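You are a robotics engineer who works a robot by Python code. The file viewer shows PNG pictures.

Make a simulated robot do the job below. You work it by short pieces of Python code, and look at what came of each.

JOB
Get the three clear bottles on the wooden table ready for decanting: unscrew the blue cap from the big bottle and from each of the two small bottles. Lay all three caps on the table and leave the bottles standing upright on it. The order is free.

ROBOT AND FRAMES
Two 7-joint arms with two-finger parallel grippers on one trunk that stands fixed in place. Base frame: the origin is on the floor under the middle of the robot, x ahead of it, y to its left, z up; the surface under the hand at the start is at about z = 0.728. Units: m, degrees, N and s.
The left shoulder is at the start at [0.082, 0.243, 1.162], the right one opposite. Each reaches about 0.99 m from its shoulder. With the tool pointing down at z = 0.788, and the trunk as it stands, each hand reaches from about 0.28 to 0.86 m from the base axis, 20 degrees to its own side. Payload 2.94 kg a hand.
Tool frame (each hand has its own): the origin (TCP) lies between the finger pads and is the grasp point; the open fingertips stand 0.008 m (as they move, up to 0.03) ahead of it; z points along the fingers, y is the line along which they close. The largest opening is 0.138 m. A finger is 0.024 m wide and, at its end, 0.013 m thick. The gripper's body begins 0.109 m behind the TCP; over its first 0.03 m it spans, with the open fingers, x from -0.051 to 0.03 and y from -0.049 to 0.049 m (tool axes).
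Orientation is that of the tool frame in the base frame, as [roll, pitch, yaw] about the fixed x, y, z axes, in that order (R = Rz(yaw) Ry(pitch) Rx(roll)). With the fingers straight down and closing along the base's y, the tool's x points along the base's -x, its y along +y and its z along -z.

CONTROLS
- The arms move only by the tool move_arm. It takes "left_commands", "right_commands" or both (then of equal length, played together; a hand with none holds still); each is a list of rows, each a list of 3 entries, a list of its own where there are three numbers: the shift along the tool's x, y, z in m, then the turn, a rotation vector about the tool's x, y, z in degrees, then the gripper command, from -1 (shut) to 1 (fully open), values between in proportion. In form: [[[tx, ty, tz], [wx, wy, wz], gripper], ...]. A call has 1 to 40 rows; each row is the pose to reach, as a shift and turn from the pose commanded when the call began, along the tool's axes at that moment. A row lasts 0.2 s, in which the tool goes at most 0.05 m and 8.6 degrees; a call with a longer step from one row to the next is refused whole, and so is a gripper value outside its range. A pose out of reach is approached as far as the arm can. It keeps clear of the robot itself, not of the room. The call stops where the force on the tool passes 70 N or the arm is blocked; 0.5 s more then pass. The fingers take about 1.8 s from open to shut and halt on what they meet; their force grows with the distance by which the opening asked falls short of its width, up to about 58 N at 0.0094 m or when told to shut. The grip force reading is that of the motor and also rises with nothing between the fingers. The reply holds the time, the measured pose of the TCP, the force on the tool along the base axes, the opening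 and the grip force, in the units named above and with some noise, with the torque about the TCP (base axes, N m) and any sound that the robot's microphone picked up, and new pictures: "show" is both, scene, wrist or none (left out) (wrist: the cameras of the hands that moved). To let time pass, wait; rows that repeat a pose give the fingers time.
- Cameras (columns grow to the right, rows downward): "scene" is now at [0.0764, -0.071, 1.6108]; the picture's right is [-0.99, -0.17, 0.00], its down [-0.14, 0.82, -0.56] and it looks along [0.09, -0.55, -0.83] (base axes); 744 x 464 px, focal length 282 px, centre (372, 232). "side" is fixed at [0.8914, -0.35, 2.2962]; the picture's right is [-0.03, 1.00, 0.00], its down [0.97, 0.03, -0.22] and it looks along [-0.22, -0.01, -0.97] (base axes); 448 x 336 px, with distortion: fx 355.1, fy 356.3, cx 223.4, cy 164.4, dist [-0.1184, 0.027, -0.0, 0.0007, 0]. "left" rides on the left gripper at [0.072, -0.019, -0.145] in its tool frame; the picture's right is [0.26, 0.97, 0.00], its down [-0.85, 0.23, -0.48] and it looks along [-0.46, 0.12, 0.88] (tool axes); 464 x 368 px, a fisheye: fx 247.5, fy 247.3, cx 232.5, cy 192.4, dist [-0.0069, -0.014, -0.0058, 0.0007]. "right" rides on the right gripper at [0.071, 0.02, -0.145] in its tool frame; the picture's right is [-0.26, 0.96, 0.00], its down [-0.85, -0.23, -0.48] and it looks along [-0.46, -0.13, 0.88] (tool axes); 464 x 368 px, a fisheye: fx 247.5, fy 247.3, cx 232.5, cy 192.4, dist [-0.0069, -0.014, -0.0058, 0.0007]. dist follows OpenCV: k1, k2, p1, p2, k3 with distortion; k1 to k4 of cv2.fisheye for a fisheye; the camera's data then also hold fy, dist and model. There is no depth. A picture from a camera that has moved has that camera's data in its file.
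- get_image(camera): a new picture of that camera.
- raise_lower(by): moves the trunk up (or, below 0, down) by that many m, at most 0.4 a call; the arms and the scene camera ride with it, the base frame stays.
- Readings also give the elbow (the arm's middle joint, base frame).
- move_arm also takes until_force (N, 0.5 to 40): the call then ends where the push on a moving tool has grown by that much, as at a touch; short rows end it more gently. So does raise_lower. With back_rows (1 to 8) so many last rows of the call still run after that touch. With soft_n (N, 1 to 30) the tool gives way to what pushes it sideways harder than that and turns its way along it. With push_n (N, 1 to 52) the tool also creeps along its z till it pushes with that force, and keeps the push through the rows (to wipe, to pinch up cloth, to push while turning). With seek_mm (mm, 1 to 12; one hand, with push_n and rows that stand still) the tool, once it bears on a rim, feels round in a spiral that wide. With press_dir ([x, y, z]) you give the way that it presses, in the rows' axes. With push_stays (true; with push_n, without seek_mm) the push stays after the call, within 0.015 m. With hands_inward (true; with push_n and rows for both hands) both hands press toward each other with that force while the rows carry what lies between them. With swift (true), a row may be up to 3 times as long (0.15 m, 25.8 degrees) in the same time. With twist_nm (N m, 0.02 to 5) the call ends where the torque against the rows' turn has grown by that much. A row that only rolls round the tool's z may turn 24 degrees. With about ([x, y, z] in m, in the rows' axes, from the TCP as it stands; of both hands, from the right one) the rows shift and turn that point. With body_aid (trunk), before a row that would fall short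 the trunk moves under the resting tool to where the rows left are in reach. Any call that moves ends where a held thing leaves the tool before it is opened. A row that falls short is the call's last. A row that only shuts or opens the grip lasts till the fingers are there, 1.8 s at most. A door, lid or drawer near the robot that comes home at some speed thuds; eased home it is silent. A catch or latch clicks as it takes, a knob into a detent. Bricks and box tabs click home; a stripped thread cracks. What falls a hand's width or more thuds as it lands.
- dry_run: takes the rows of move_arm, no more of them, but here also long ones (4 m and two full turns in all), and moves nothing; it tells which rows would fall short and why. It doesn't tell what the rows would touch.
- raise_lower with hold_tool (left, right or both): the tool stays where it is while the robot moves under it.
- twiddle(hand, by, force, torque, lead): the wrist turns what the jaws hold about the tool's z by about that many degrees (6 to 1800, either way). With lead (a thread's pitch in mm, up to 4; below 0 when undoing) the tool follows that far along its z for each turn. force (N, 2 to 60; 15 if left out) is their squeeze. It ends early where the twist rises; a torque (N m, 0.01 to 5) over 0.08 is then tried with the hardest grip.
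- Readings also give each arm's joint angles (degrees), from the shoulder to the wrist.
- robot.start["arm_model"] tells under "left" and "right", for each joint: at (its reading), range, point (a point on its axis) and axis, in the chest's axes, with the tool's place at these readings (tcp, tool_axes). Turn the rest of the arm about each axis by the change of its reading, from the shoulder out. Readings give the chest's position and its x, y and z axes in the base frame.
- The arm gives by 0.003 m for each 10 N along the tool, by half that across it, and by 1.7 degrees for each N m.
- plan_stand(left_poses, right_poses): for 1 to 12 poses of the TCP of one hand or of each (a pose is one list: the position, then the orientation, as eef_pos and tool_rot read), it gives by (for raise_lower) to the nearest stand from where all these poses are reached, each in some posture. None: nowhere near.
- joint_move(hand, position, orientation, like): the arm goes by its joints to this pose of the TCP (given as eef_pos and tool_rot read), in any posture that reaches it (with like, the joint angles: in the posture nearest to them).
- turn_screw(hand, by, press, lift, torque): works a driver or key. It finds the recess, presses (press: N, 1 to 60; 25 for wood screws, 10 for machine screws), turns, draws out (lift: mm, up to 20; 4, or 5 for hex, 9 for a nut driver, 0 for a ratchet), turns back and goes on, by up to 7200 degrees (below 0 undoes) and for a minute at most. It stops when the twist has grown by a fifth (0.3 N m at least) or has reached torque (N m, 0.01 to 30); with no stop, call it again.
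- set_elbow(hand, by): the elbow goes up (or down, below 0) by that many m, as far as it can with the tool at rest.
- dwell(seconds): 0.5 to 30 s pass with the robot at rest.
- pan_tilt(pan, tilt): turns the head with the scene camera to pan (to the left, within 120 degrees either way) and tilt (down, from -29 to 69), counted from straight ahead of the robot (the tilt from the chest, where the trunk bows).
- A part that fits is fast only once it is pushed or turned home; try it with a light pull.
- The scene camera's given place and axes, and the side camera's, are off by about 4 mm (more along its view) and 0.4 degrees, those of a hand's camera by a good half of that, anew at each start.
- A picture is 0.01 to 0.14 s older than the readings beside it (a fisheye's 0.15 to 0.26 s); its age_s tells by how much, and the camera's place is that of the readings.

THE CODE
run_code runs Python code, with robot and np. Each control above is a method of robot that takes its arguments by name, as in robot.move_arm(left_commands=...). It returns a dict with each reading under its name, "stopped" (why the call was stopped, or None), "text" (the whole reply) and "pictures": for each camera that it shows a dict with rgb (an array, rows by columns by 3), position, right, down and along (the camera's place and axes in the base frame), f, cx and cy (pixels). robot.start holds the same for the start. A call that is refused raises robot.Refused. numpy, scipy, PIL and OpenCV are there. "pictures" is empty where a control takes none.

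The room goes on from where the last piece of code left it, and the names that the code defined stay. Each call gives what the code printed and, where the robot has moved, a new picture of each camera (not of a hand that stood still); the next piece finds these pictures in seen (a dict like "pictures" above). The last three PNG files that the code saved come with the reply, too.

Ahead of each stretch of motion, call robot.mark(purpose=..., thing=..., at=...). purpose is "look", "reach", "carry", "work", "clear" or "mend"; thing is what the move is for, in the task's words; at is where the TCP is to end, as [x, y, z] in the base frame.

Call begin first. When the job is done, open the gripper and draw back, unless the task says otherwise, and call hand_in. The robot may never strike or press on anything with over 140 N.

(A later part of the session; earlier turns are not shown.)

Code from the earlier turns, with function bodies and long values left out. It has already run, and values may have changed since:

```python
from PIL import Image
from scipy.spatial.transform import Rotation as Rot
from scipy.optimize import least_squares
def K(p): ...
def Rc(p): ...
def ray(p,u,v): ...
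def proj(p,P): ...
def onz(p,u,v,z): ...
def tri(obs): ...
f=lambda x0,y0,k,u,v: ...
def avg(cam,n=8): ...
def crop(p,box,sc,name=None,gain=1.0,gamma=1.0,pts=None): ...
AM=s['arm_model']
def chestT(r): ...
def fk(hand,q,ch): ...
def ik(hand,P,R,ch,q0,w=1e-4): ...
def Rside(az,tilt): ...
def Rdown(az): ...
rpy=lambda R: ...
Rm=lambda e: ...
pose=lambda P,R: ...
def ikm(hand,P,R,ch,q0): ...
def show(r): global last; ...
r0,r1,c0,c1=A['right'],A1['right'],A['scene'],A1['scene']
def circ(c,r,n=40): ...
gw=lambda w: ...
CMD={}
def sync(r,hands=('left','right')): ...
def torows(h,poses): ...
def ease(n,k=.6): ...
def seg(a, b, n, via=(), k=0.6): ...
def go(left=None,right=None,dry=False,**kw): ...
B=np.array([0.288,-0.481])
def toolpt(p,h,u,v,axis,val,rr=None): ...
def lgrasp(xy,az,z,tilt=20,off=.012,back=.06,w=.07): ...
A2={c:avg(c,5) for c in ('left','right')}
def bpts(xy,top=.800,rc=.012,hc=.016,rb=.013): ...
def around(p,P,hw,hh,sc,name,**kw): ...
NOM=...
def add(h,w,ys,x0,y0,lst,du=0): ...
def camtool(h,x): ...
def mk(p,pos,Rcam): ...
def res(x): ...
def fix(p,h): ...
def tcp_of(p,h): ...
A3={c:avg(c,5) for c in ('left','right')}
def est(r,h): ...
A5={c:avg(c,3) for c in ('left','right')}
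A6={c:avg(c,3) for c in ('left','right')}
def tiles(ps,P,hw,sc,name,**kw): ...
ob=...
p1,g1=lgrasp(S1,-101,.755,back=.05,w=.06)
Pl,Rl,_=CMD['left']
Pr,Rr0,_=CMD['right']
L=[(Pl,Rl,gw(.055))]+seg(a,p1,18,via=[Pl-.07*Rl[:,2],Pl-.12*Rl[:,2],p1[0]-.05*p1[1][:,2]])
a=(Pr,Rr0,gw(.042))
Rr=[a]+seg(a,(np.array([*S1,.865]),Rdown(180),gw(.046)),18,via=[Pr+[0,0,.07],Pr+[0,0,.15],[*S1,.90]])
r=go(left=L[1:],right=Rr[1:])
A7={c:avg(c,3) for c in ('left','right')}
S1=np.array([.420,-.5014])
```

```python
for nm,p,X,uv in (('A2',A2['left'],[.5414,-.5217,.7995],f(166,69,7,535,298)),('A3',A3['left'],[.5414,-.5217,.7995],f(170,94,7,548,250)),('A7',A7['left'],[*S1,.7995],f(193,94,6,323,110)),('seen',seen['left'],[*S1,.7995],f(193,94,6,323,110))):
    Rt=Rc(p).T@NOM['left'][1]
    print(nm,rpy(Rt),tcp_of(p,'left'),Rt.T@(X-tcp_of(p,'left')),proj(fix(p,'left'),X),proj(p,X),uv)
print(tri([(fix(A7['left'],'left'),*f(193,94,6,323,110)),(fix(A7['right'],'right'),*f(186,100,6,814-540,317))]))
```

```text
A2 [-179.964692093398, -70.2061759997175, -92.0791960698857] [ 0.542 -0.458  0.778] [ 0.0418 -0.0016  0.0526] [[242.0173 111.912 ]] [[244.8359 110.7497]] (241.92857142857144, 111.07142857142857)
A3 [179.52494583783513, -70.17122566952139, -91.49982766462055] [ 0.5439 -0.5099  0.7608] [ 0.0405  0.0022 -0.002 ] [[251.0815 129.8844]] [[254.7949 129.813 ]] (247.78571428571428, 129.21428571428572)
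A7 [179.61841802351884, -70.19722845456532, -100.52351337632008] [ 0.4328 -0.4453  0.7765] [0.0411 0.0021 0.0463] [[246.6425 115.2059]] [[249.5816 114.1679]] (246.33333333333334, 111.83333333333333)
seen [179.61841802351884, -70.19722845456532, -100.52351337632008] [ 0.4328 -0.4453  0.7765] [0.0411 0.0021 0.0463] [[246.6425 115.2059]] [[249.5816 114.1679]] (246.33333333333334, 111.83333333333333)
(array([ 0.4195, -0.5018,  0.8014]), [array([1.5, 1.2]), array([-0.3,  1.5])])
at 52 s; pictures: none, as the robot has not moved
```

```python
S1=np.array([.4198,-.502])
_,g1=lgrasp(S1,-101,.756,w=.044)
T=(np.array([.4205,-.5025,.817]),Rdown(180),gw(.038))
L=seg(CMD['left'],g1,6)+[(g1[0],g1[1],gw(.036)),(g1[0],g1[1],gw(.020))]
Rr=seg(CMD['right'],T,6)+[T,T]
robot.mark(purpose="reach",thing="second small bottle and its blue cap",at=[float(v) for v in g1[0]])
r=go(left=L,right=Rr)
A8={c:avg(c,3) for c in ('left','right')}
crop(A8['left'],(175,78,315,218),7,'a.png',gain=1.8,gamma=.7)
crop(A8['right'],(160,116,300,236),7,'b.png',gain=1.8,gamma=.7)
for h in ('left','right'): print(h,tcp_of(A8[h],h),est(r,h),CMD[h][0])
```

```text
t: 54.9
left_eef_pos: [0.4217, -0.4902, 0.7603]
left_tool_rot: [178.9, -70.0, -100.0]
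left_ft_force: [0.3, 0.2, -0.7]
left_mean force: [0.31, -0.06, 0.37]
left_torque: [-0.01, -0.02, 0.02]
left_gripper_width: 0.028
left_grip_force: 33.1
left_joint angles: [62.5, -13.9, -54.6, 82.1, 57.7, -45.5, 158.1]
left_elbow: [0.3554, 0.0741, 0.7653]
right_eef_pos: [0.4212, -0.5022, 0.8165]
right_tool_rot: [-179.8, -0.7, 179.9]
right_ft_force: [0.7, -0.3, 0.0]
right_mean force: [0.11, 0.2, 0.07]
right_torque: [0.01, 0.01, -0.01]
right_gripper_width: 0.0375
right_grip_force: 0.0
right_joint angles: [39.1, 132.1, -38.3, 133.4, 116.6, -60.3, 24.8]
right_elbow: [0.106, -0.5443, 1.2383]
left joints allow a turn about the tool's z of: [360.0, -20.0]
right joints allow a turn about the tool's z of: [160.0, -200.0]
trunk travel left (down, up): [-0.179, 0.555]
chest position: [0.0859, -0.0005, 1.0087]
chest axes: [[0.9707, 0.0001, -0.2403], [0.0, 1.0, 0.0006], [0.2403, -0.0006, 0.9707]]
head pan, tilt: [-80.3, 56.2]
left [ 0.4237 -0.4905  0.7591] [ 0.4214 -0.4899  0.7608] [ 0.422  -0.4909  0.7601]
right [ 0.421  -0.5033  0.8166] [ 0.4205 -0.502   0.817 ] [ 0.4205 -0.5025  0.817 ]
at 55 s; pictures: scene, right, left, side, a.png, b.png
```

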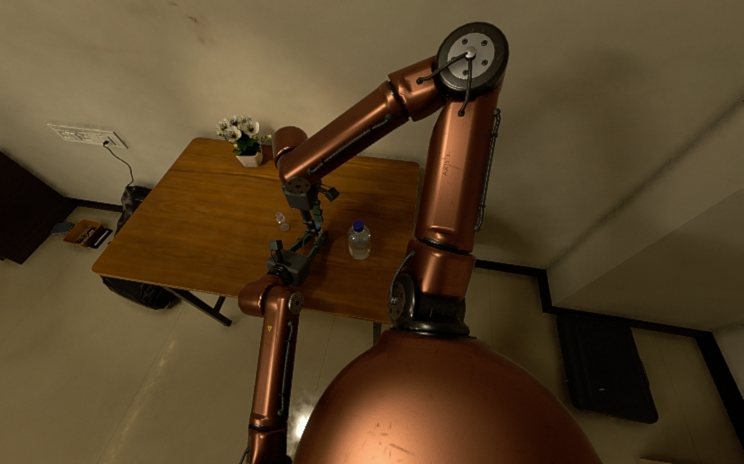

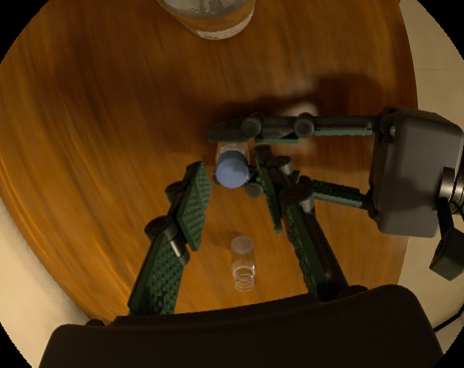

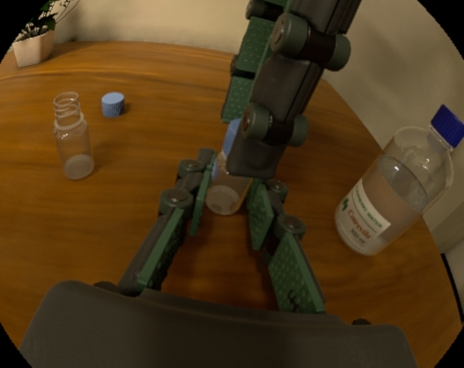

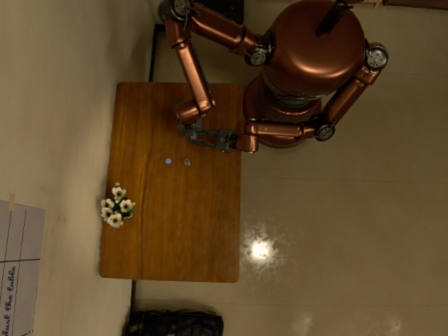

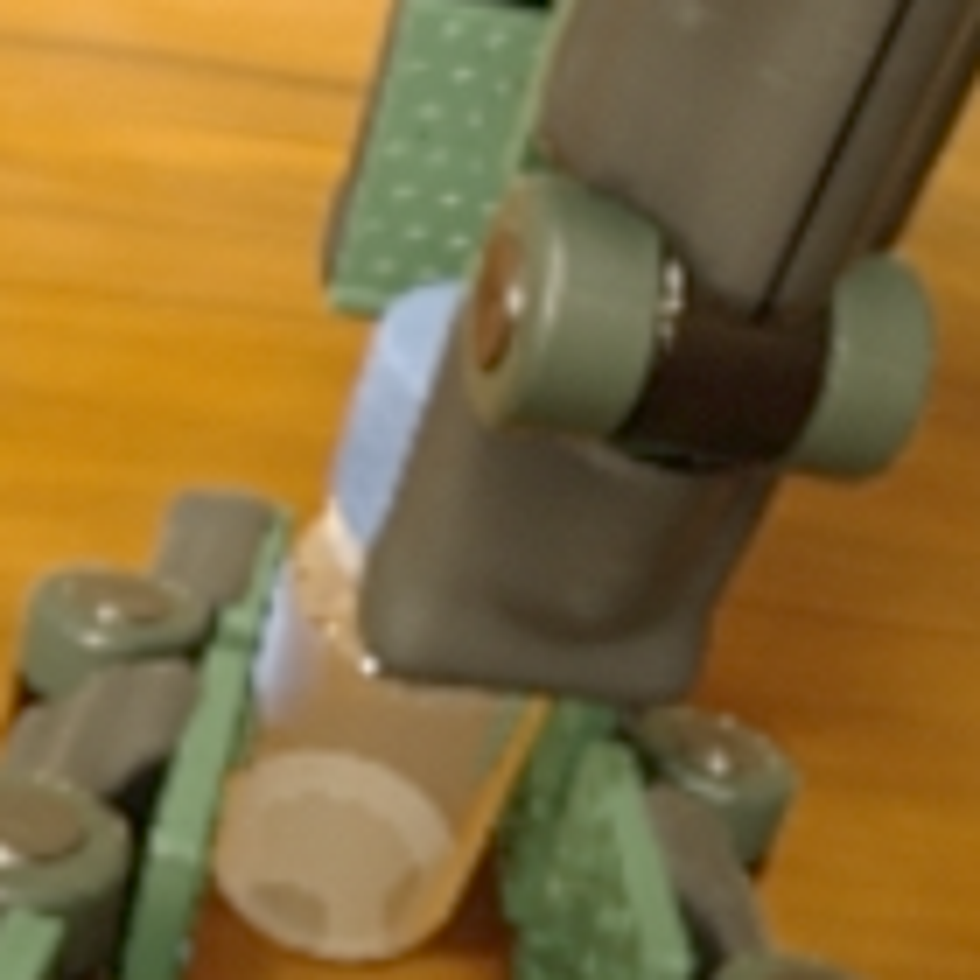

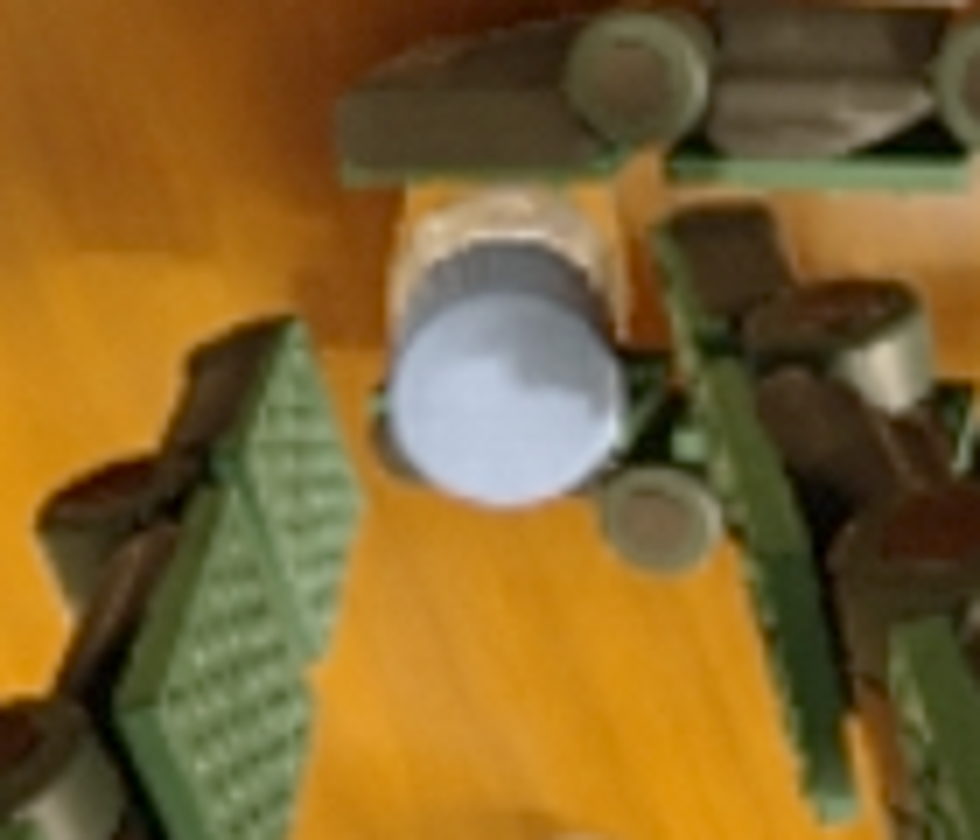

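```python
zL=est(last,'left')[2]
T=(np.array([.4199,-.5016,.8165]),Rdown(180),gw(.030))
robot.mark(purpose="work",thing="blue cap of the second small bottle",at=[float(v) for v in T[0]])
gl=(g1[0],g1[1],gw(.0168))
r=go(left=[gl,gl],right=[T,(T[0],T[1],gw(.013))])
r=robot.twiddle(hand='right',by=-900,force=58,torque=1.0,lead=-3); show(r)
for h in ('left','right'): print(h,est(r,h),CMD[h][0])
```

```text
t: 56.4
left_eef_pos: [0.4216, -0.4898, 0.7602]
left_tool_rot: [178.8, -70.0, -99.9]
left_ft_force: [0.2, -0.4, 2.3]
left_torque: [0.01, 0.03, -0.03]
left_gripper_width: 0.028
left_grip_force: 55.9
left_joint angles: [62.4, -13.8, -54.6, 82.1, 57.7, -45.5, 158.1]
left_elbow: [0.3542, 0.0752, 0.7626]
right_eef_pos: [0.421, -0.5014, 0.8143]
right_tool_rot: [-179.9, -0.7, 179.9]
right_ft_force: [0.0, 0.9, 0.1]
right_torque: [0.02, 0.02, 0.0]
right_gripper_width: 0.0234
right_grip_force: 50.3
right_joint angles: [39.0, 132.0, -38.3, 133.5, 116.5, -60.3, 24.9]
right_elbow: [0.107, -0.5467, 1.2361]
left joints allow a turn about the tool's z of: [360.0, -20.0]
right joints allow a turn about the tool's z of: [160.0, -200.0]
trunk travel left (down, up): [-0.179, 0.555]
chest position: [0.0857, -0.0004, 1.0087]
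chest axes: [[0.9707, 0.0001, -0.2402], [0.0, 1.0, 0.0005], [0.2402, -0.0005, 0.9707]]
head pan, tilt: [-80.3, 56.2]
t: 79.1
left_eef_pos: [0.4213, -0.4901, 0.7602]
left_tool_rot: [179.6, -70.1, -100.5]
left_ft_force: [0.5, -0.8, 2.1]
left_torque: [-0.03, 0.03, -0.01]
left_gripper_width: 0.028
left_grip_force: 55.3
left_joint angles: [62.3, -13.9, -54.7, 82.2, 57.4, -45.3, 158.1]
left_elbow: [0.3568, 0.0745, 0.7646]
right_eef_pos: [0.4202, -0.5015, 0.8247]
right_tool_rot: [179.5, -0.1, -0.2]
right_ft_force: [-0.9, 0.2, 0.5]
right_torque: [0.0, 0.01, 0.01]
right_gripper_width: 0.0234
right_grip_force: 57.6
right_joint angles: [55.3, 128.6, -49.5, 134.8, 112.4, -67.0, -152.3]
right_elbow: [0.0903, -0.5619, 1.2043]
trunk travel left (down, up): [-0.179, 0.555]
chest position: [0.0857, -0.0004, 1.0087]
chest axes: [[0.9707, 0.0001, -0.2401], [0.0, 1.0, 0.0004], [0.2401, -0.0004, 0.9707]]
head pan, tilt: [-80.3, 56.2]
fingers rolled: -540.0
strokes: 4
stopped: it has come off its thread and is still held
left [ 0.4211 -0.4898  0.7607] [ 0.422  -0.4909  0.7601]
right [ 0.4196 -0.5014  0.8251] [ 0.4199 -0.5016  0.8165]
at 79 s; pictures: scene, right, side
```

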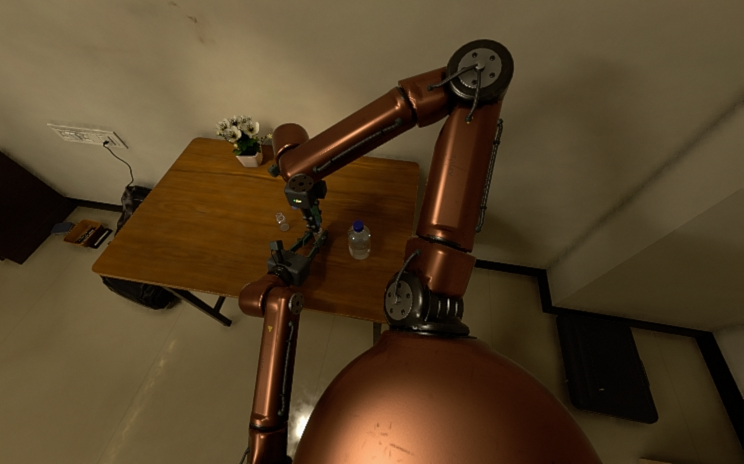

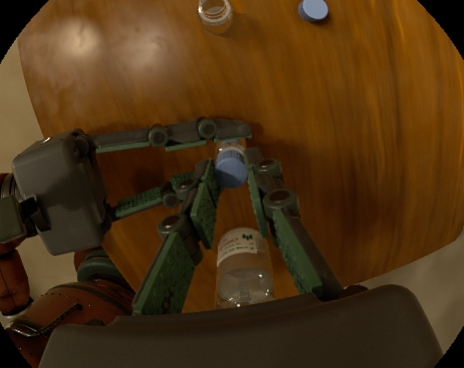

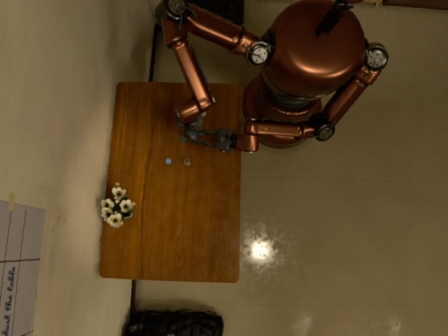

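```python
CMD['right']=(np.array([.4199,-.5016,.825]),Rdown(0),-1.0)
C1=np.array([.440,-.600])
robot.mark(purpose="carry",thing="blue cap of the second small bottle",at=[*map(float,C1),.761])
T=(CMD['right'][0]+[0,0,.022],Rdown(0),-1.0)
r=go(right=seg(CMD['right'],T,4),until_force=6)
assert not r['stopped'] and r['right_gripper_width']>.02
T=(np.array([*C1,.772]),Rdown(-90),-1.0)
r=go(right=seg(CMD['right'],T,14,via=[[.425,-.54,.875],[*C1,.85]]))
T=(np.array([*C1,.755]),Rdown(-90),-1.0)
r=go(right=seg(CMD['right'],T,9,k=0),until_force=2.5)
print(est(r,'left'),est(r,'right'))
A9={c:avg(c,3) for c in ('left','right')}
ptsB=bpts(B,.866,.0135,.017,.03)
tiles((fix(A9['left'],'left'),fix(A7['left'],'left')),[*B,.81],85,4,'a.png',gain=1.6,gamma=.8,pts=ptsB)
```

```text
t: 80.5
left_eef_pos: [0.4213, -0.4901, 0.7602]
left_tool_rot: [179.8, -70.1, -100.7]
left_ft_force: [0.3, -0.2, 2.1]
left_torque: [-0.01, 0.01, -0.02]
left_gripper_width: 0.028
left_grip_force: 55.4
left_joint angles: [62.3, -13.9, -54.7, 82.2, 57.3, -45.3, 158.1]
left_elbow: [0.3568, 0.0745, 0.7646]
right_eef_pos: [0.4193, -0.5028, 0.8465]
right_tool_rot: [179.4, -0.2, -0.3]
right_ft_force: [0.2, -0.6, 0.0]
right_torque: [-0.02, 0.01, -0.01]
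right_gripper_width: 0.0234
right_grip_force: 57.4
right_joint angles: [56.9, 129.7, -47.5, 133.7, 115.4, -69.9, -153.4]
right_elbow: [0.0818, -0.5574, 1.2099]
right joints allow a turn about the tool's z of: [340.0, -20.0]
trunk travel left (down, up): [-0.179, 0.555]
chest position: [0.0857, -0.0003, 1.0087]
chest axes: [[0.9708, 0.0001, -0.2401], [0.0, 1.0, 0.0004], [0.2401, -0.0004, 0.9708]]
head pan, tilt: [-80.3, 56.2]
t: 83.8
left_eef_pos: [0.4213, -0.49, 0.7602]
left_tool_rot: [179.7, -70.1, -100.6]
left_ft_force: [-0.1, -0.3, 2.5]
left_torque: [-0.01, 0.02, 0.03]
left_gripper_width: 0.028
left_grip_force: 55.1
left_joint angles: [62.3, -13.8, -54.7, 82.3, 57.3, -45.3, 158.1]
left_elbow: [0.3568, 0.0745, 0.7646]
right_eef_pos: [0.4395, -0.6027, 0.7729]
right_tool_rot: [-180.0, -0.3, -90.2]
right_ft_force: [-0.3, 0.3, -1.1]
right_torque: [0.0, -0.05, 0.01]
right_gripper_width: 0.0234
right_grip_force: 57.5
right_joint angles: [42.0, 124.8, -51.0, 119.4, 111.5, -59.6, -77.2]
right_elbow: [0.1222, -0.573, 1.196]
right joints allow a turn about the tool's z of: [270.0, -90.0]
trunk travel left (down, up): [-0.179, 0.555]
chest position: [0.0857, -0.0004, 1.0087]
chest axes: [[0.9707, 0.0001, -0.2401], [0.0, 1.0, 0.0004], [0.2401, -0.0004, 0.9707]]
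head pan, tilt: [-80.3, 56.2]
t: 85.6
left_eef_pos: [0.4213, -0.49, 0.7602]
left_tool_rot: [179.7, -70.1, -100.6]
left_ft_force: [0.4, 0.7, 2.1]
left_torque: [0.0, 0.03, 0.01]
left_gripper_width: 0.028
left_grip_force: 55.1
left_joint angles: [62.3, -13.9, -54.7, 82.3, 57.3, -45.3, 158.1]
left_elbow: [0.3568, 0.0745, 0.7646]
right_eef_pos: [0.4406, -0.6006, 0.7637]
right_tool_rot: [-180.0, -0.3, -90.2]
right_ft_force: [-0.3, 0.6, 0.5]
right_torque: [0.0, -0.01, 0.0]
right_gripper_width: 0.0234
right_grip_force: 57.2
right_joint angles: [41.4, 123.9, -51.3, 119.4, 110.4, -58.8, -76.6]
right_elbow: [0.1253, -0.5732, 1.1887]
right joints allow a turn about the tool's z of: [270.0, -90.0]
trunk travel left (down, up): [-0.179, 0.555]
chest position: [0.0857, -0.0004, 1.0087]
chest axes: [[0.9707, 0.0001, -0.2402], [0.0, 1.0, 0.0005], [0.2402, -0.0005, 0.9707]]
head pan, tilt: [-80.3, 56.2]
stopped in row 7 (right hand): the force on the tool changed by as much as was asked; the commanded pose now lies on the row's line, as far along as the tool got
STOPPED stopped in row 7 (right hand): the force on the tool changed by as much as was asked; the commanded pose now lies on the row's line, as far along as the tool got
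[ 0.421  -0.4898  0.7611] [ 0.4399 -0.6006  0.7641]
(327, 84, 497, 254)
(298, 65, 468, 235)
at 86 s; pictures: scene, right, side, a.png
```

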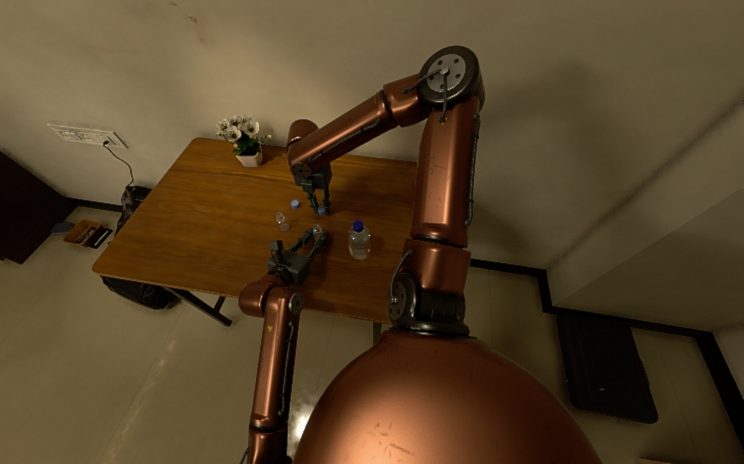

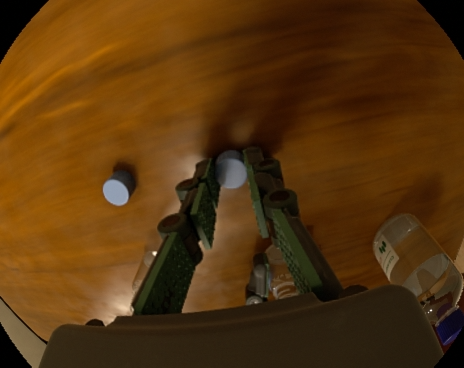

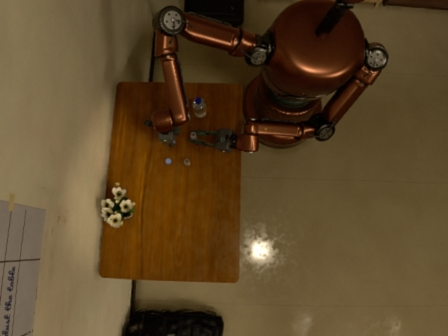

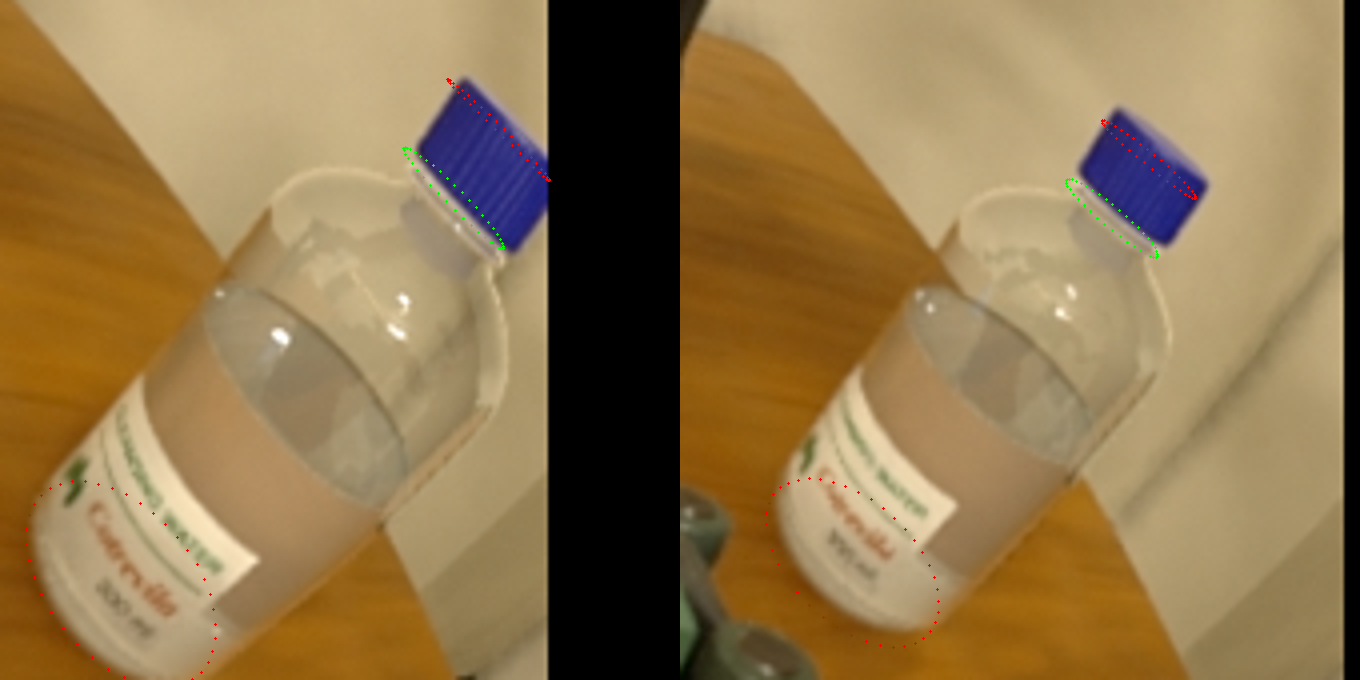

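```python
CMD['right']=(np.array([*C1,.7637]),Rdown(-90),-1.0)
ob=[(A9['left'],'left',*f(327,84,4,513,126)),(A7['left'],'left',*f(298,65,4,1164-680,145)),(r0,'right',*f(150,55,14,267,451)),(r1,'right',*f(105,55,10,233,463))]
print(tri([(p,u,v) for p,h,u,v in ob])); print(tri([(fix(p,h),u,v) for p,h,u,v in ob]))
def chest(dz):
    t=-dz/.14; return np.array([.0381+.049*t,0,1.148+dz]),Rot.from_euler('y',6.14+7.76*t,degrees=True).as_matrix()
qr=np.array(last['right_joint angles']); ql=np.array(last['left_joint angles'])
for dz in (-.25,-.2,-.14,-.1,-.05,0,.05,.1):
    ch=chest(dz); print('dz',dz)
    for z in (.885,.915):
        best=min([ik('right',np.array([.286,-.481,z]),Rdown(180),ch,q0) for q0 in (qr,np.array([100,130,-70,143,125,-100,20.]))],key=lambda a:round(a[1],4))
        q,e=best; print('  right',z,np.round(q),round(e,4),fk('right',q,ch)[2][3])
    q,e=ik('left',np.array([.286,-.481,.79]),Rside(-110,20),ch,ql); print('  left',np.round(q),round(e,4),fk('left',q,ch)[2][3])
for az in (-100,-110,-120):
    print(robot.plan_stand(left_poses=[pose([.286,-.481,.79],Rside(az,20))],right_poses=[pose([.286,-.481,z],Rdown(a)) for z in (.885,.915) for a in (180,0)])['text'])
```

```text
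(array([ 0.289 , -0.4814,  0.8671]), [array([ 0.8, -0.1]), array([0. , 1.8]), array([-0. ,  1.2]), array([-1.9,  1.3])])
(array([ 0.2873, -0.4795,  0.8694]), [array([ 0.4, -1.2]), array([-0.4,  1.6]), array([1., 1.]), array([-0.9, -0.6])])
dz -0.25
  right 0.885 [ 121.  147.  -57.  140.  137. -115.   31.] 0.0055 [-0.0139 -0.5583  0.98  ]
  right 0.915 [ 114.  147.  -49.  136.  140. -115.   29.] 0.0033 [-0.0176 -0.5495  1.0057]
  left [ 65. -23. -54. 103.  46. -66. 172.] 0.0061 [0.3459 0.0244 0.6504]
dz -0.2
  right 0.885 [ 125.  147.  -71.  144.  129. -111.   30.] 0.0071 [-0.0276 -0.5654  1.0047]
  right 0.915 [ 117.  147.  -61.  142.  133. -110.   29.] 0.0 [-0.0356 -0.5557  1.035 ]
  left [ 62. -19. -59. 100.  47. -59. 172.] 0.0 [0.3423 0.0499 0.6916]
dz -0.14
  right 0.885 [ 85. 147. -65. 144. 125. -83.  18.] 0.0188 [-0.048  -0.525   1.1873]
  right 0.915 [ 94. 147. -64. 144. 127. -91.  22.] 0.0105 [-0.0578 -0.5342  1.1587]
  left [ 59. -15. -63.  96.  52. -50. 167.] 0.0 [0.3368 0.0773 0.7468]
dz -0.1
  right 0.885 [ 57. 147. -56. 144. 126. -64.  13.] 0.0201 [-0.0135 -0.4964  1.2997]
  right 0.915 [ 68. 147. -58. 144. 127. -73.  16.] 0.0149 [-0.0417 -0.5071  1.2714]
  left [ 53. -15. -63.  92.  55. -49. 159.] 0.0 [0.3078 0.0829 0.7735]
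dz -0.05
  right 0.885 [ 27. 147. -45. 144. 127. -43.  12.] 0.0166 [ 0.0512 -0.4744  1.3937]
  right 0.915 [ 38. 147. -48. 144. 127. -52.  13.] 0.0145 [ 0.0122 -0.4807  1.3816]
  left [ 50. -14. -66.  86.  61. -43. 152.] 0.0 [0.2958 0.0926 0.8239]
dz 0
  right 0.885 [  1. 147. -34. 144. 120. -27.  18.] 0.0097 [ 0.1112 -0.467   1.4471]
  right 0.915 [ 12. 147. -37. 144. 124. -35.  15.] 0.0096 [ 0.0732 -0.4682  1.4506]
  left [ 47. -15. -67.  78.  69. -39. 141.] 0.0 [0.275  0.0921 0.8736]
dz 0.05
  right 0.885 [-19. 146. -27. 144.  92. -16.  43.] 0.0 [ 0.1476 -0.4777  1.4732]
  right 0.915 [-11. 147. -28. 144. 109. -22.  29.] 0.0019 [ 0.1235 -0.4675  1.4901]
  left [ 42. -18. -64.  67.  77. -40. 126.] 0.0 [0.2429 0.079  0.9229]
dz 0.1
  right 0.885 [ 27. 113. -65. 141.  74. -49.  47.] 0.0 [ 0.0414 -0.6022  1.3748]
  right 0.915 [ 30. 117. -64. 143.  80. -50.  44.] 0.0 [ 0.0299 -0.5938  1.3967]
  left [ 42. -22. -62.  51.  90. -40. 108.] 0.0 [0.2263 0.0555 0.9911]
by: 0.0
by: 0.0
by: -0.1
at 86 s; pictures: scene, side
```

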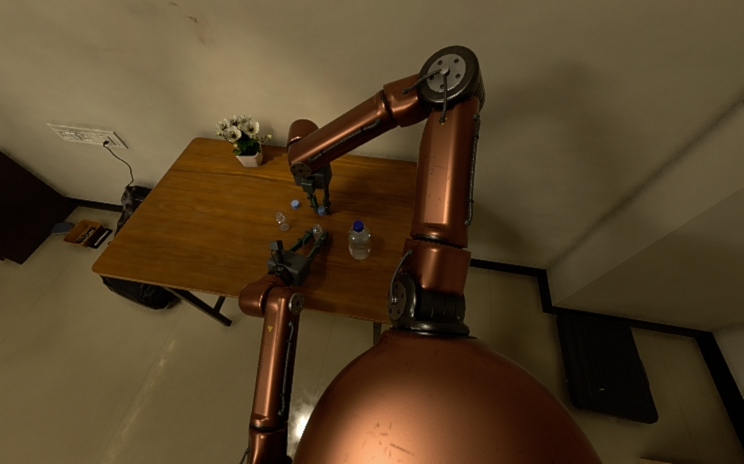

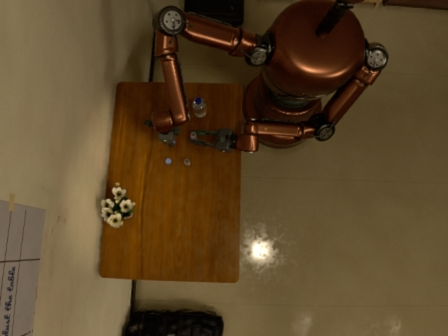

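```python
B=np.array([.2875,-.480]); ch=chestT(last)
rng=np.random.default_rng(0); lo,hi=np.array(AM['right']['range']).T
for i in range(25):
    q,e=ik('right',np.array([*B,.887]),Rdown(180),ch,rng.uniform(lo,hi),w=1e-5)
    if e<.002: print(np.round(q),round(e,4),fk('right',q,ch)[2][3])
for d in ([0,0],[.01,-.02],[.015,-.03],[.01,-.035],[.02,-.035]):
    xy=B+d
    q,e=ik('right',np.array([*xy,.887]),Rdown(180),ch,qr); print(d,np.round(q),round(e,4))
    g=gw(.045)
    go(right=[(np.array([*C1,.85]),Rdown(-100),g),(np.array([*xy,.93]),Rdown(180),g),(np.array([*xy,.887]),Rdown(180),g),(np.array([*xy,.887]),Rdown(-90),g),(np.array([*xy,.89]),Rdown(0),g),(np.array([*xy,.92]),Rdown(0),g)],dry=True)
```

```text
[ 164.   25.  124.  132. -137.  -48.  -88.] 0.0 [ 0.3216 -0.2064  1.3582]
[ 134.   16.  104.  130. -115.  -77. -113.] 0.0 [ 0.4562 -0.183   1.2099]
[ -38.   77.   75.  125.  -77.  112. -162.] 0.0 [-0.0046 -0.6104  1.0088]
[ -36.   77.   74.  125.  -77.  113. -162.] 0.0 [-0.0004 -0.6114  1.001 ]
[  98.   17.   80.  129. -102. -115. -128.] 0.0 [ 0.5059 -0.255   0.9943]
[ 170.   28.  128.  133. -145.  -43.  -79.] 0.0 [ 0.2861 -0.2211  1.3792]
[ 110.   15.   88.  129. -106. -101. -124.] 0.0 [ 0.5042 -0.2193  1.0676]
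[0, 0] [ 83. 147. -63. 144. 126. -82.  18.] 0.0179
right hand would fall short: row 2, 3, 4, 5, 6 (row 2: joint 2, 4 at its end (1 is at the shoulder); short by 0.019 m and 7.0 degrees; another posture of the arm reaches the last pose; with body_aid the robot looks for a place from which the rows are in reach)
[0.01, -0.02] [ 87. 147. -67. 144. 121. -82.  18.] 0.006
right hand would fall short: row 3, 4, 5 (row 3: joint 2, 4 at its end (1 is at the shoulder); short by 0.027 m and 0.0 degrees; another posture of the arm reaches the last pose; with body_aid the robot looks for a place from which the rows are in reach)
[0.015, -0.03] [ 89. 147. -69. 144. 119. -82.  18.] 0.0001
right hand would fall short: row 4 (row 4: joint 2, 4 at its end (1 is at the shoulder); short by 0.003 m and 78.0 degrees; another posture of the arm reaches the last pose; with body_aid the robot looks for a place from which the rows are in reach)
[0.01, -0.035] [ 96. 147. -74. 144. 117. -87.  19.] 0.0001
right hand would fall short: row 4 (row 4: joint 2, 4 at its end (1 is at the shoulder); short by 0.003 m and 78.0 degrees; another posture of the arm reaches the last pose; with body_aid the robot looks for a place from which the rows are in reach)
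[0.02, -0.035] [ 84. 147. -67. 143. 120. -80.  17.] 0.0
every row is in reach
at 86 s; pictures: scene, side
```

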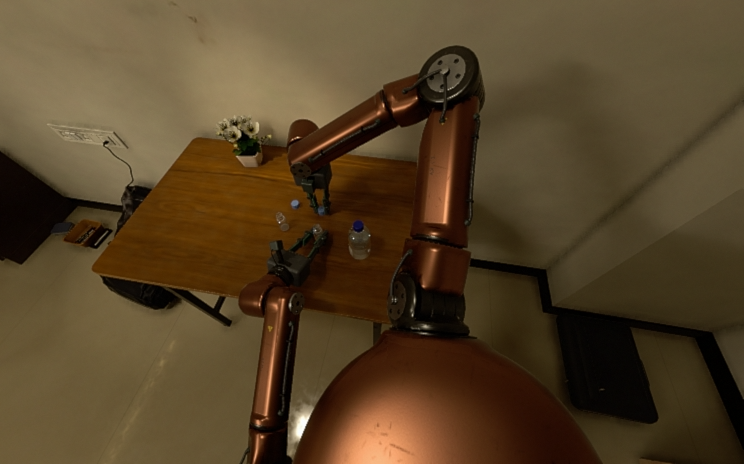

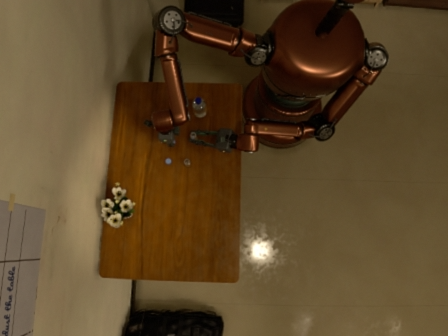

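```python
from scipy.optimize import minimize
def margin(hand,P,R,ch,q0):
    lo,hi=np.array(AM[hand]['range']).T
    def eq(x):
        p,r,_=fk(hand,x[:7],ch); return np.r_[(p-P),0.2*Rot.from_matrix(r@R.T).as_rotvec()]*100
    o=minimize(lambda x:-x[7],np.r_[q0,0],constraints=[{'type':'eq','fun':eq},{'type':'ineq','fun':lambda x:np.r_[x[:7]-lo-x[7],hi-x[:7]-x[7]]}],method='SLSQP',options={'maxiter':200})
    return o.x
for d in ([.02,-.035],[.02,-.041],[.028,-.036],[.035,-.03],[.025,-.055],[.03,-.065],[.03,-.08]):
    xy=B+d
    print(d,round(np.hypot(*d),3),np.round(margin('right',np.array([*xy,.887]),Rdown(180),ch,np.array([84,145,-67,143,120,-80,17.])),1),np.round(margin('right',np.array([*xy,.887]),Rdown(180),ch,np.array([50,135,-45,140,120,-60,17.])),1))
for az in (-100,-105,-110):
  for d in ([.02,-.041],[.03,-.065]):
    pB,gB=lgrasp(B,az,.785,off=.010,back=.08,w=.09)
    Pl,Rl,_=CMD['left']
    L=seg((Pl,Rl,gw(.055)),pB,18,via=[Pl-.07*Rl[:,2],Pl-.14*Rl[:,2],pB[0]-.04*pB[1][:,2]])+seg(pB,gB,4)+seg(gB,(gB[0]+[*d,0],gB[1],gB[2]),4)
    print(az,d); go(left=L,dry=True)
```

```text
[0.02, -0.035] 0.04 [ 89.7 146.  -70.1 143.  118.3 -83.2  18.5   1. ] [ 89.7 146.  -70.1 143.  118.3 -83.2  18.5   1. ]
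[0.02, -0.041] 0.046 [ 95.5 145.3 -74.1 142.3 116.5 -86.6  19.    1.7] [ 95.5 145.3 -74.1 142.3 116.5 -86.6  19.    1.7]
[0.028, -0.036] 0.046 [ 86.3 145.  -68.1 142.  118.8 -81.4  18.3   2. ] [ 86.3 145.  -68.1 142.  118.8 -81.4  18.3   2. ]
[0.035, -0.03] 0.046 [ 79.5 144.9 -63.2 141.9 120.7 -77.8  18.1   2.1] [ 79.5 144.9 -63.2 141.9 120.7 -77.8  18.1   2.1]
[0.025, -0.055] 0.06 [112.6 143.8 -85.6 140.3 111.6 -96.3  20.7   3.2] [112.6 143.8 -85.6 140.3 111.6 -96.3  20.7   3.2]
[0.03, -0.065] 0.072 [111.5 143.1 -85.7 138.4 111.1 -95.6  19.2   3.9] [111.5 143.1 -85.8 138.4 111.1 -95.6  19.2   3.9]
[0.03, -0.08] 0.085 [110.2 143.2 -86.  136.2 110.4 -95.1  16.6   3.8] [110.2 143.2 -86.  136.2 110.4 -95.1  16.6   3.8]
-100 [0.02, -0.041]
left hand would fall short: row 20, 21, 22, 23, 24, 25, 26 (row 20: the arm would meet the robot's body; short by 0.024 m and 0.0 degrees; another posture of the arm reaches the last pose; with body_aid the robot looks for a place from which the rows are in reach)
-100 [0.03, -0.065]
left hand would fall short: row 20, 21, 22, 23, 24, 25, 26 (row 20: the arm would meet the robot's body; short by 0.024 m and 0.0 degrees; another posture of the arm reaches the last pose; with body_aid the robot looks for a place from which the rows are in reach)
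-105 [0.02, -0.041]
every row is in reach
-105 [0.03, -0.065]
every row is in reach
-110 [0.02, -0.041]
every row is in reach
-110 [0.03, -0.065]
every row is in reach
at 86 s; pictures: scene, side
```

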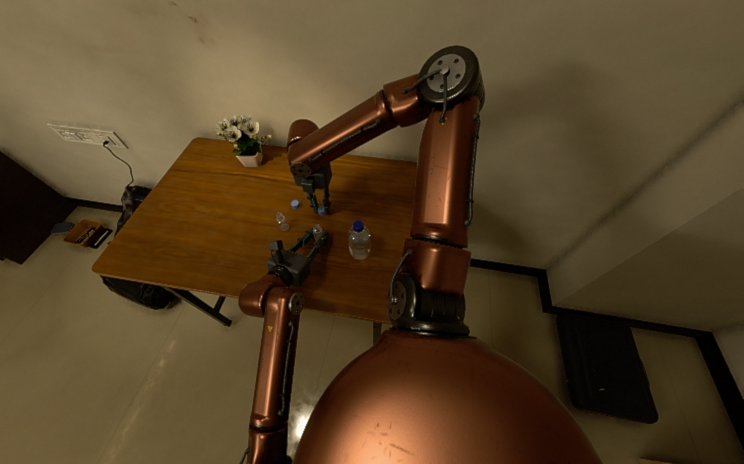

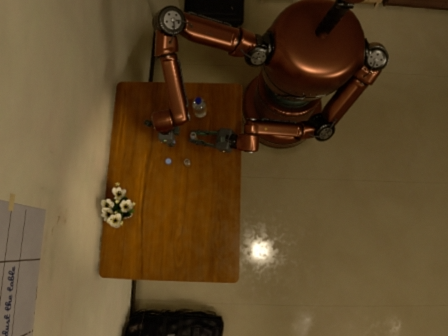

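```python
def ikfix(hand,P,R,ch,q0,j,val):
    idx=[i for i in range(7) if i!=j]
    def full(x):
        q=np.zeros(7); q[idx]=x; q[j]=val; return q
    def res(x):
        p,r,_=fk(hand,full(x),ch); return np.r_[(p-P),0.2*Rot.from_matrix(r@R.T).as_rotvec()]
    o=least_squares(res,q0[idx]); return full(o.x),np.linalg.norm(o.fun)
for nm,P,c in (('C1',[*C1,.80],ch),('B',[*B,.887],ch),('B shift',[*(B+[.02,-.035]),.887],ch),('B dz-.08',[*B,.887],chest(-.08))):
    print(nm); q=np.array([-38,77,75,125,103,-112,18.])
    for v in range(105,-76,-15):
        q,e=ikfix('right',np.array(P),Rdown(180),c,q,2,v); print('  ',np.round(q),round(e,4),fk('right',q,c)[2][3])
```

```text
C1
   [-105.   98.  105.  114.  105.  -71.   15.] 0.0 [ 0.097  -0.5942  1.1621]
   [-87.  99.  90. 114. 103. -75.  16.] 0.0 [ 0.0911 -0.6014  1.1407]
   [-69.  98.  75. 114. 102. -79.  17.] 0.0 [ 0.0865 -0.608   1.118 ]
   [-50.  96.  60. 115. 100. -84.  18.] 0.0 [ 0.0828 -0.615   1.0888]
   [-28.  91.  45. 116.  96. -93.  19.] 0.0 [ 0.0823 -0.6225  1.038 ]
   [   6.   74.   30.  116.   83. -118.   20.] 0.0118 [ 0.1308 -0.6113  0.9076]
   [   3.   94.   15.  108.   97. -102.   20.] 0.0413 [ 0.1485 -0.6212  1.0306]
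   [  0. 116.   0. 104. 115. -81.  13.] 0.0473 [ 0.1745 -0.5863  1.154 ]
   [ -4. 137. -15. 106. 135. -57.  -1.] 0.03 [ 0.2086 -0.5096  1.2537]
   [ 12. 138. -30. 115. 132. -49.   0.] 0.0 [ 0.1644 -0.5112  1.2666]
   [ 38. 128. -45. 118. 117. -61.  10.] 0.0 [ 0.1195 -0.5609  1.2124]
   [ 57. 124. -60. 119. 111. -67.  13.] 0.0 [ 0.1048 -0.5786  1.1825]
   [ 75. 123. -75. 120. 107. -71.  14.] 0.0 [ 0.0965 -0.5889  1.1598]
B
   [-78.  75. 105. 146. 117. -89.  30.] 0.0 [-0.0588 -0.5717  1.1352]
   [ -50.   76.   90.  146.  116. -105.   36.] 0.0 [-0.035  -0.5997  1.0436]
   [ -20.   71.   75.  146.  119. -123.   45.] 0.0 [ 0.0225 -0.6107  0.9414]
   [  16.   60.   60.  145.  133. -151.   68.] 0.0172 [ 0.1597 -0.5827  0.8385]
   [  19.   66.   45.  144.  128. -148.   71.] 0.0568 [ 0.1782 -0.5935  0.87  ]
   [  22.   76.   30.  143.  124. -141.   72.] 0.0915 [ 0.191  -0.608   0.9271]
   [  25.   94.   15.  143.  122. -125.   67.] 0.1152 [ 0.1855 -0.6153  1.0416]
   [ 27. 127.   0. 144. 126. -94.  52.] 0.1163 [ 0.142  -0.5488  1.2277]
   [ 25. 162. -15. 147. 139. -60.  25.] 0.087 [ 0.0993 -0.3779  1.3561]
   [ 23. 174. -30. 144. 155. -46.  -4.] 0.0422 [ 0.0978 -0.3089  1.3741]
   [ 39. 167. -45. 145. 147. -50.  -6.] 0.0 [ 0.0163 -0.3677  1.346 ]
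   [ 78. 152. -60. 149. 125. -75.  18.] 0.0 [-0.063  -0.4974  1.2145]
   [104. 147. -75. 150. 119. -91.  26.] 0.0 [-0.0636 -0.5473  1.12  ]
B shift
   [-84.  77. 105. 140. 114. -86.  24.] 0.0 [-0.0466 -0.5698  1.1551]
   [ -57.   78.   90.  140.  112. -101.   29.] 0.0 [-0.0332 -0.5975  1.0685]
   [ -28.   74.   75.  140.  112. -118.   35.] 0.0 [ 0.0072 -0.6117  0.9736]
   [  15.   59.   60.  140.  121. -152.   55.] 0.0083 [ 0.1517 -0.5815  0.834 ]
   [  17.   65.   45.  138.  115. -150.   57.] 0.0518 [ 0.171  -0.5916  0.8621]
   [  19.   75.   30.  136.  113. -144.   59.] 0.0905 [ 0.1822 -0.608   0.9196]
   [  20.   94.   15.  132.  116. -127.   54.] 0.1173 [ 0.1785 -0.617   1.0353]
   [  20.  121.    0.  130.  123. -101.   41.] 0.1211 [ 0.1593 -0.5691  1.1938]
   [ 20. 150. -15. 135. 134. -71.  23.] 0.0959 [ 0.1347 -0.4442  1.3235]
   [ 18. 168. -30. 136. 151. -50.  -4.] 0.0497 [ 0.1274 -0.345   1.3662]
   [ 29. 167. -45. 137. 153. -47. -16.] 0.0 [ 0.0658 -0.3649  1.3577]
   [ 71. 150. -60. 142. 124. -72.  13.] 0.0 [-0.0391 -0.4996  1.2322]
   [ 98. 145. -75. 143. 116. -88.  21.] 0.0 [-0.0493 -0.5481  1.1423]
B dz-.08
   [-103.   80.  105.  147.  106.  -69.   30.] 0.0 [-0.0434 -0.5593  1.2577]
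   [-79.  81.  90. 147. 105. -82.  33.] 0.0 [-0.0531 -0.5846  1.1859]
   [-54.  78.  75. 147. 104. -95.  36.] 0.0 [-0.0479 -0.6015  1.1055]
   [ -23.   69.   60.  148.  104. -116.   40.] 0.0 [-0.0086 -0.604   0.9838]
   [   5.   57.   45.  148.  104. -143.   51.] 0.0259 [ 0.0991 -0.5731  0.8755]
   [   8.   65.   30.  148.  100. -139.   57.] 0.064 [ 0.1207 -0.5927  0.9174]
   [   9.   86.   15.  145.  104. -121.   60.] 0.0936 [ 0.1365 -0.6205  1.0433]
   [  9. 122.   0. 142. 115. -87.  50.] 0.1001 [ 0.1417 -0.5664  1.2574]
   [  2. 165. -15. 143. 142. -41.  17.] 0.072 [ 0.1709 -0.3504  1.416 ]
   [  2. 174. -30. 142. 169. -29. -20.] 0.0221 [ 0.1706 -0.3059  1.426 ]
   [ 31. 157. -45. 148. 132. -41.   7.] 0.0 [ 0.0364 -0.4232  1.392 ]
   [ 58. 147. -60. 151. 116. -58.  21.] 0.0 [-0.0276 -0.4995  1.3136]
   [ 80. 143. -75. 151. 110. -71.  26.] 0.0 [-0.0517 -0.5385  1.2447]
at 86 s; pictures: none, as the robot has not moved
```

```python
dB=np.array([.026,-.037]); B2=B+dB
pB,gB=lgrasp(B,-107,.788,off=.012,back=.07,w=.092)
Pl,Rl,_=CMD['left']; Pr,Rr0,_=CMD['right']
a=(Pl,Rl,gw(.055))
L=[a]+seg(a,pB,19,via=[Pl-.07*Rl[:,2],Pl-.14*Rl[:,2],pB[0]-.04*pB[1][:,2]])
a=(Pr,Rr0,gw(.042))
Rr=[a]+seg(a,(np.array([*B2,.935]),Rdown(180),gw(.048)),19,via=[Pr+[0,0,.09],Pr+[0,0,.22],[*(B2+[.02,-.02]),.96]])
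g2_=(gB[0]+[*dB,0],gB[1],gB[2])
L2=L+seg(pB,gB,4)+seg(gB,g2_,3)+[g2_]*5
g=gw(.04)
R2=Rr+[Rr[-1]]*7+[(np.array([*B2,z]),Rdown(a_),g) for z,a_ in ((.91,180),(.885,180),(.886,-90),(.888,0),(.92,0))]
go(left=L2,right=R2,dry=True)
for (P,R,g),(Q,_,_) in list(zip(L,Rr)):
    w=(g+1)*.069; tips=[P+R@[0,sg*(w/2+e),.03] for sg in (1,-1) for e in (0,.013)]
    print(P,round(min(np.hypot(*(t[:2]-S1)) for t in tips)-.014,3),round(min(np.hypot(*(t[:2]-B)) for t in tips)-.03,3),Q,round(np.hypot(*(Q[:2]-B)),3))
```

```text
every row is in reach
[ 0.422  -0.4909  0.7601] 0.018 0.065 [ 0.44   -0.6     0.7637] 0.194
[ 0.4232 -0.4843  0.7626] 0.016 0.063 [ 0.44   -0.6     0.7732] 0.194
[ 0.4249 -0.4753  0.7659] 0.014 0.062 [ 0.4399 -0.5999  0.7862] 0.194
[ 0.4266 -0.4646  0.77  ] 0.016 0.062 [ 0.4396 -0.5997  0.8026] 0.194
[ 0.4279 -0.4524  0.7747] 0.022 0.063 [ 0.4386 -0.5992  0.8217] 0.192
[ 0.4281 -0.4396  0.7799] 0.029 0.064 [ 0.4367 -0.598   0.8427] 0.19
[ 0.4268 -0.4267  0.7854] 0.038 0.066 [ 0.4333 -0.596   0.8643] 0.186
[ 0.4231 -0.4145  0.7912] 0.046 0.067 [ 0.4281 -0.5929  0.8854] 0.18
[ 0.4168 -0.4036  0.7969] 0.053 0.067 [ 0.4207 -0.5884  0.9048] 0.172
[ 0.4078 -0.3946  0.8024] 0.059 0.066 [ 0.411  -0.5825  0.9215] 0.161
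[ 0.3962 -0.3879  0.8074] 0.063 0.064 [ 0.3995 -0.5753  0.9346] 0.147
[ 0.3827 -0.3837  0.8118] 0.064 0.061 [ 0.3864 -0.5672  0.9438] 0.132
[ 0.3683 -0.3819  0.8153] 0.066 0.057 [ 0.3726 -0.5585  0.9493] 0.116
[ 0.3539 -0.3825  0.8178] 0.067 0.053 [ 0.3589 -0.5497  0.9513] 0.1
[ 0.3407 -0.3849  0.8194] 0.068 0.05 [ 0.3462 -0.5413  0.9506] 0.085
[ 0.3295 -0.3888  0.8199] 0.069 0.046 [ 0.3352 -0.5338  0.9481] 0.072
[ 0.3209 -0.3934  0.8196] 0.07 0.044 [ 0.3265 -0.5276  0.9446] 0.062
[ 0.315  -0.3982  0.8186] 0.069 0.042 [ 0.3201 -0.5227  0.9409] 0.054
[ 0.3116 -0.4027  0.8173] 0.068 0.039 [ 0.3159 -0.5192  0.9376] 0.048
[ 0.31   -0.4063  0.816 ] 0.066 0.037 [ 0.3135 -0.517   0.935 ] 0.045
at 86 s; pictures: scene, side
```

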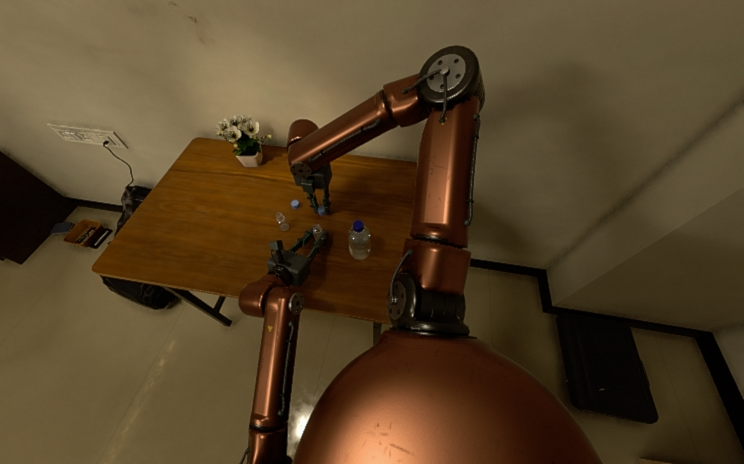

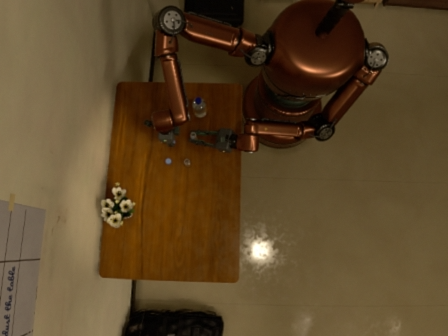

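```python
robot.mark(purpose="clear",thing="second small bottle and its cap",at=[float(v) for v in Pr])
r=go(left=L[:1],right=Rr[:1])
assert r['left_gripper_width']>.045 and r['right_gripper_width']>.036
robot.mark(purpose="reach",thing="big bottle",at=[float(v) for v in gB[0]])
r=go(left=L[1:],right=Rr[1:])
A10={c:avg(c,3) for c in ('left','right')}
ptsB=bpts(B,.869,.0135,.017,.03)
tiles((fix(A10['left'],'left'),fix(A10['right'],'right')),[*B,.81],85,4,'a.png',gain=1.6,gamma=.8,pts=ptsB)
for h in ('left','right'): print(h,tcp_of(A10[h],h),est(r,h),CMD[h][0])
```

```text
t: 86.4
left_eef_pos: [0.4236, -0.4894, 0.7597]
left_tool_rot: [179.6, -70.2, -100.5]
left_ft_force: [0.0, 0.7, 0.2]
left_mean force: [-0.22, 0.04, 0.47]
left_torque: [-0.01, 0.0, 0.03]
left_gripper_width: 0.0551
left_grip_force: 0.0
left_joint angles: [62.3, -13.9, -54.7, 82.1, 57.4, -45.3, 158.0]
left_elbow: [0.3568, 0.0745, 0.7646]
right_eef_pos: [0.4397, -0.6011, 0.7628]
right_tool_rot: [179.9, -0.3, -90.1]
right_ft_force: [-0.7, 0.1, 0.2]
right_mean force: [0.34, 0.07, 0.04]
right_torque: [-0.01, 0.02, 0.04]
right_gripper_width: 0.0413
right_grip_force: 0.0
right_joint angles: [41.4, 123.8, -51.3, 119.3, 110.4, -58.8, -76.7]
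right_elbow: [0.1253, -0.5732, 1.1887]
left joints allow a turn about the tool's z of: [360.0, -20.0]
right joints allow a turn about the tool's z of: [270.0, -90.0]
trunk travel left (down, up): [-0.179, 0.555]
chest position: [0.0859, -0.0005, 1.0087]
chest axes: [[0.9707, 0.0001, -0.2403], [0.0, 1.0, 0.0006], [0.2403, -0.0006, 0.9707]]
head pan, tilt: [-80.3, 56.2]
t: 90.9
left_eef_pos: [0.3097, -0.4053, 0.8148]
left_tool_rot: [-179.6, -69.8, -107.4]
left_ft_force: [-0.2, 0.7, 0.7]
left_torque: [-0.04, 0.02, -0.01]
left_gripper_width: 0.0924
left_grip_force: 0.0
left_joint angles: [49.0, -10.6, -56.8, 111.3, 47.7, -63.5, 167.2]
left_elbow: [0.3086, 0.1174, 0.7056]
right_eef_pos: [0.3132, -0.5167, 0.9328]
right_tool_rot: [-179.3, 0.2, -179.9]
right_ft_force: [-0.4, 0.0, 0.4]
right_torque: [-0.03, 0.02, -0.02]
right_gripper_width: 0.0477
right_grip_force: 0.0
right_joint angles: [83.3, 146.8, -57.9, 138.5, 125.8, -86.3, 16.3]
right_elbow: [-0.0421, -0.5217, 1.1927]
left joints allow a turn about the tool's z of: [360.0, -10.0]
right joints allow a turn about the tool's z of: [150.0, -200.0]
trunk travel left (down, up): [-0.179, 0.555]
chest position: [0.087, -0.0009, 1.0069]
chest axes: [[0.9706, 0.0001, -0.2408], [0.0, 1.0, 0.0005], [0.2408, -0.0005, 0.9706]]
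head pan, tilt: [-80.3, 56.2]
(152, 44, 322, 214)
(173, 22, 343, 192)
left [ 0.3112 -0.405   0.8158] [ 0.3099 -0.4054  0.8152] [ 0.31   -0.4063  0.816 ]
right [ 0.3126 -0.5152  0.932 ] [ 0.3134 -0.5165  0.9333] [ 0.3135 -0.517   0.935 ]
at 91 s; pictures: scene, right, left, side, a.png
```

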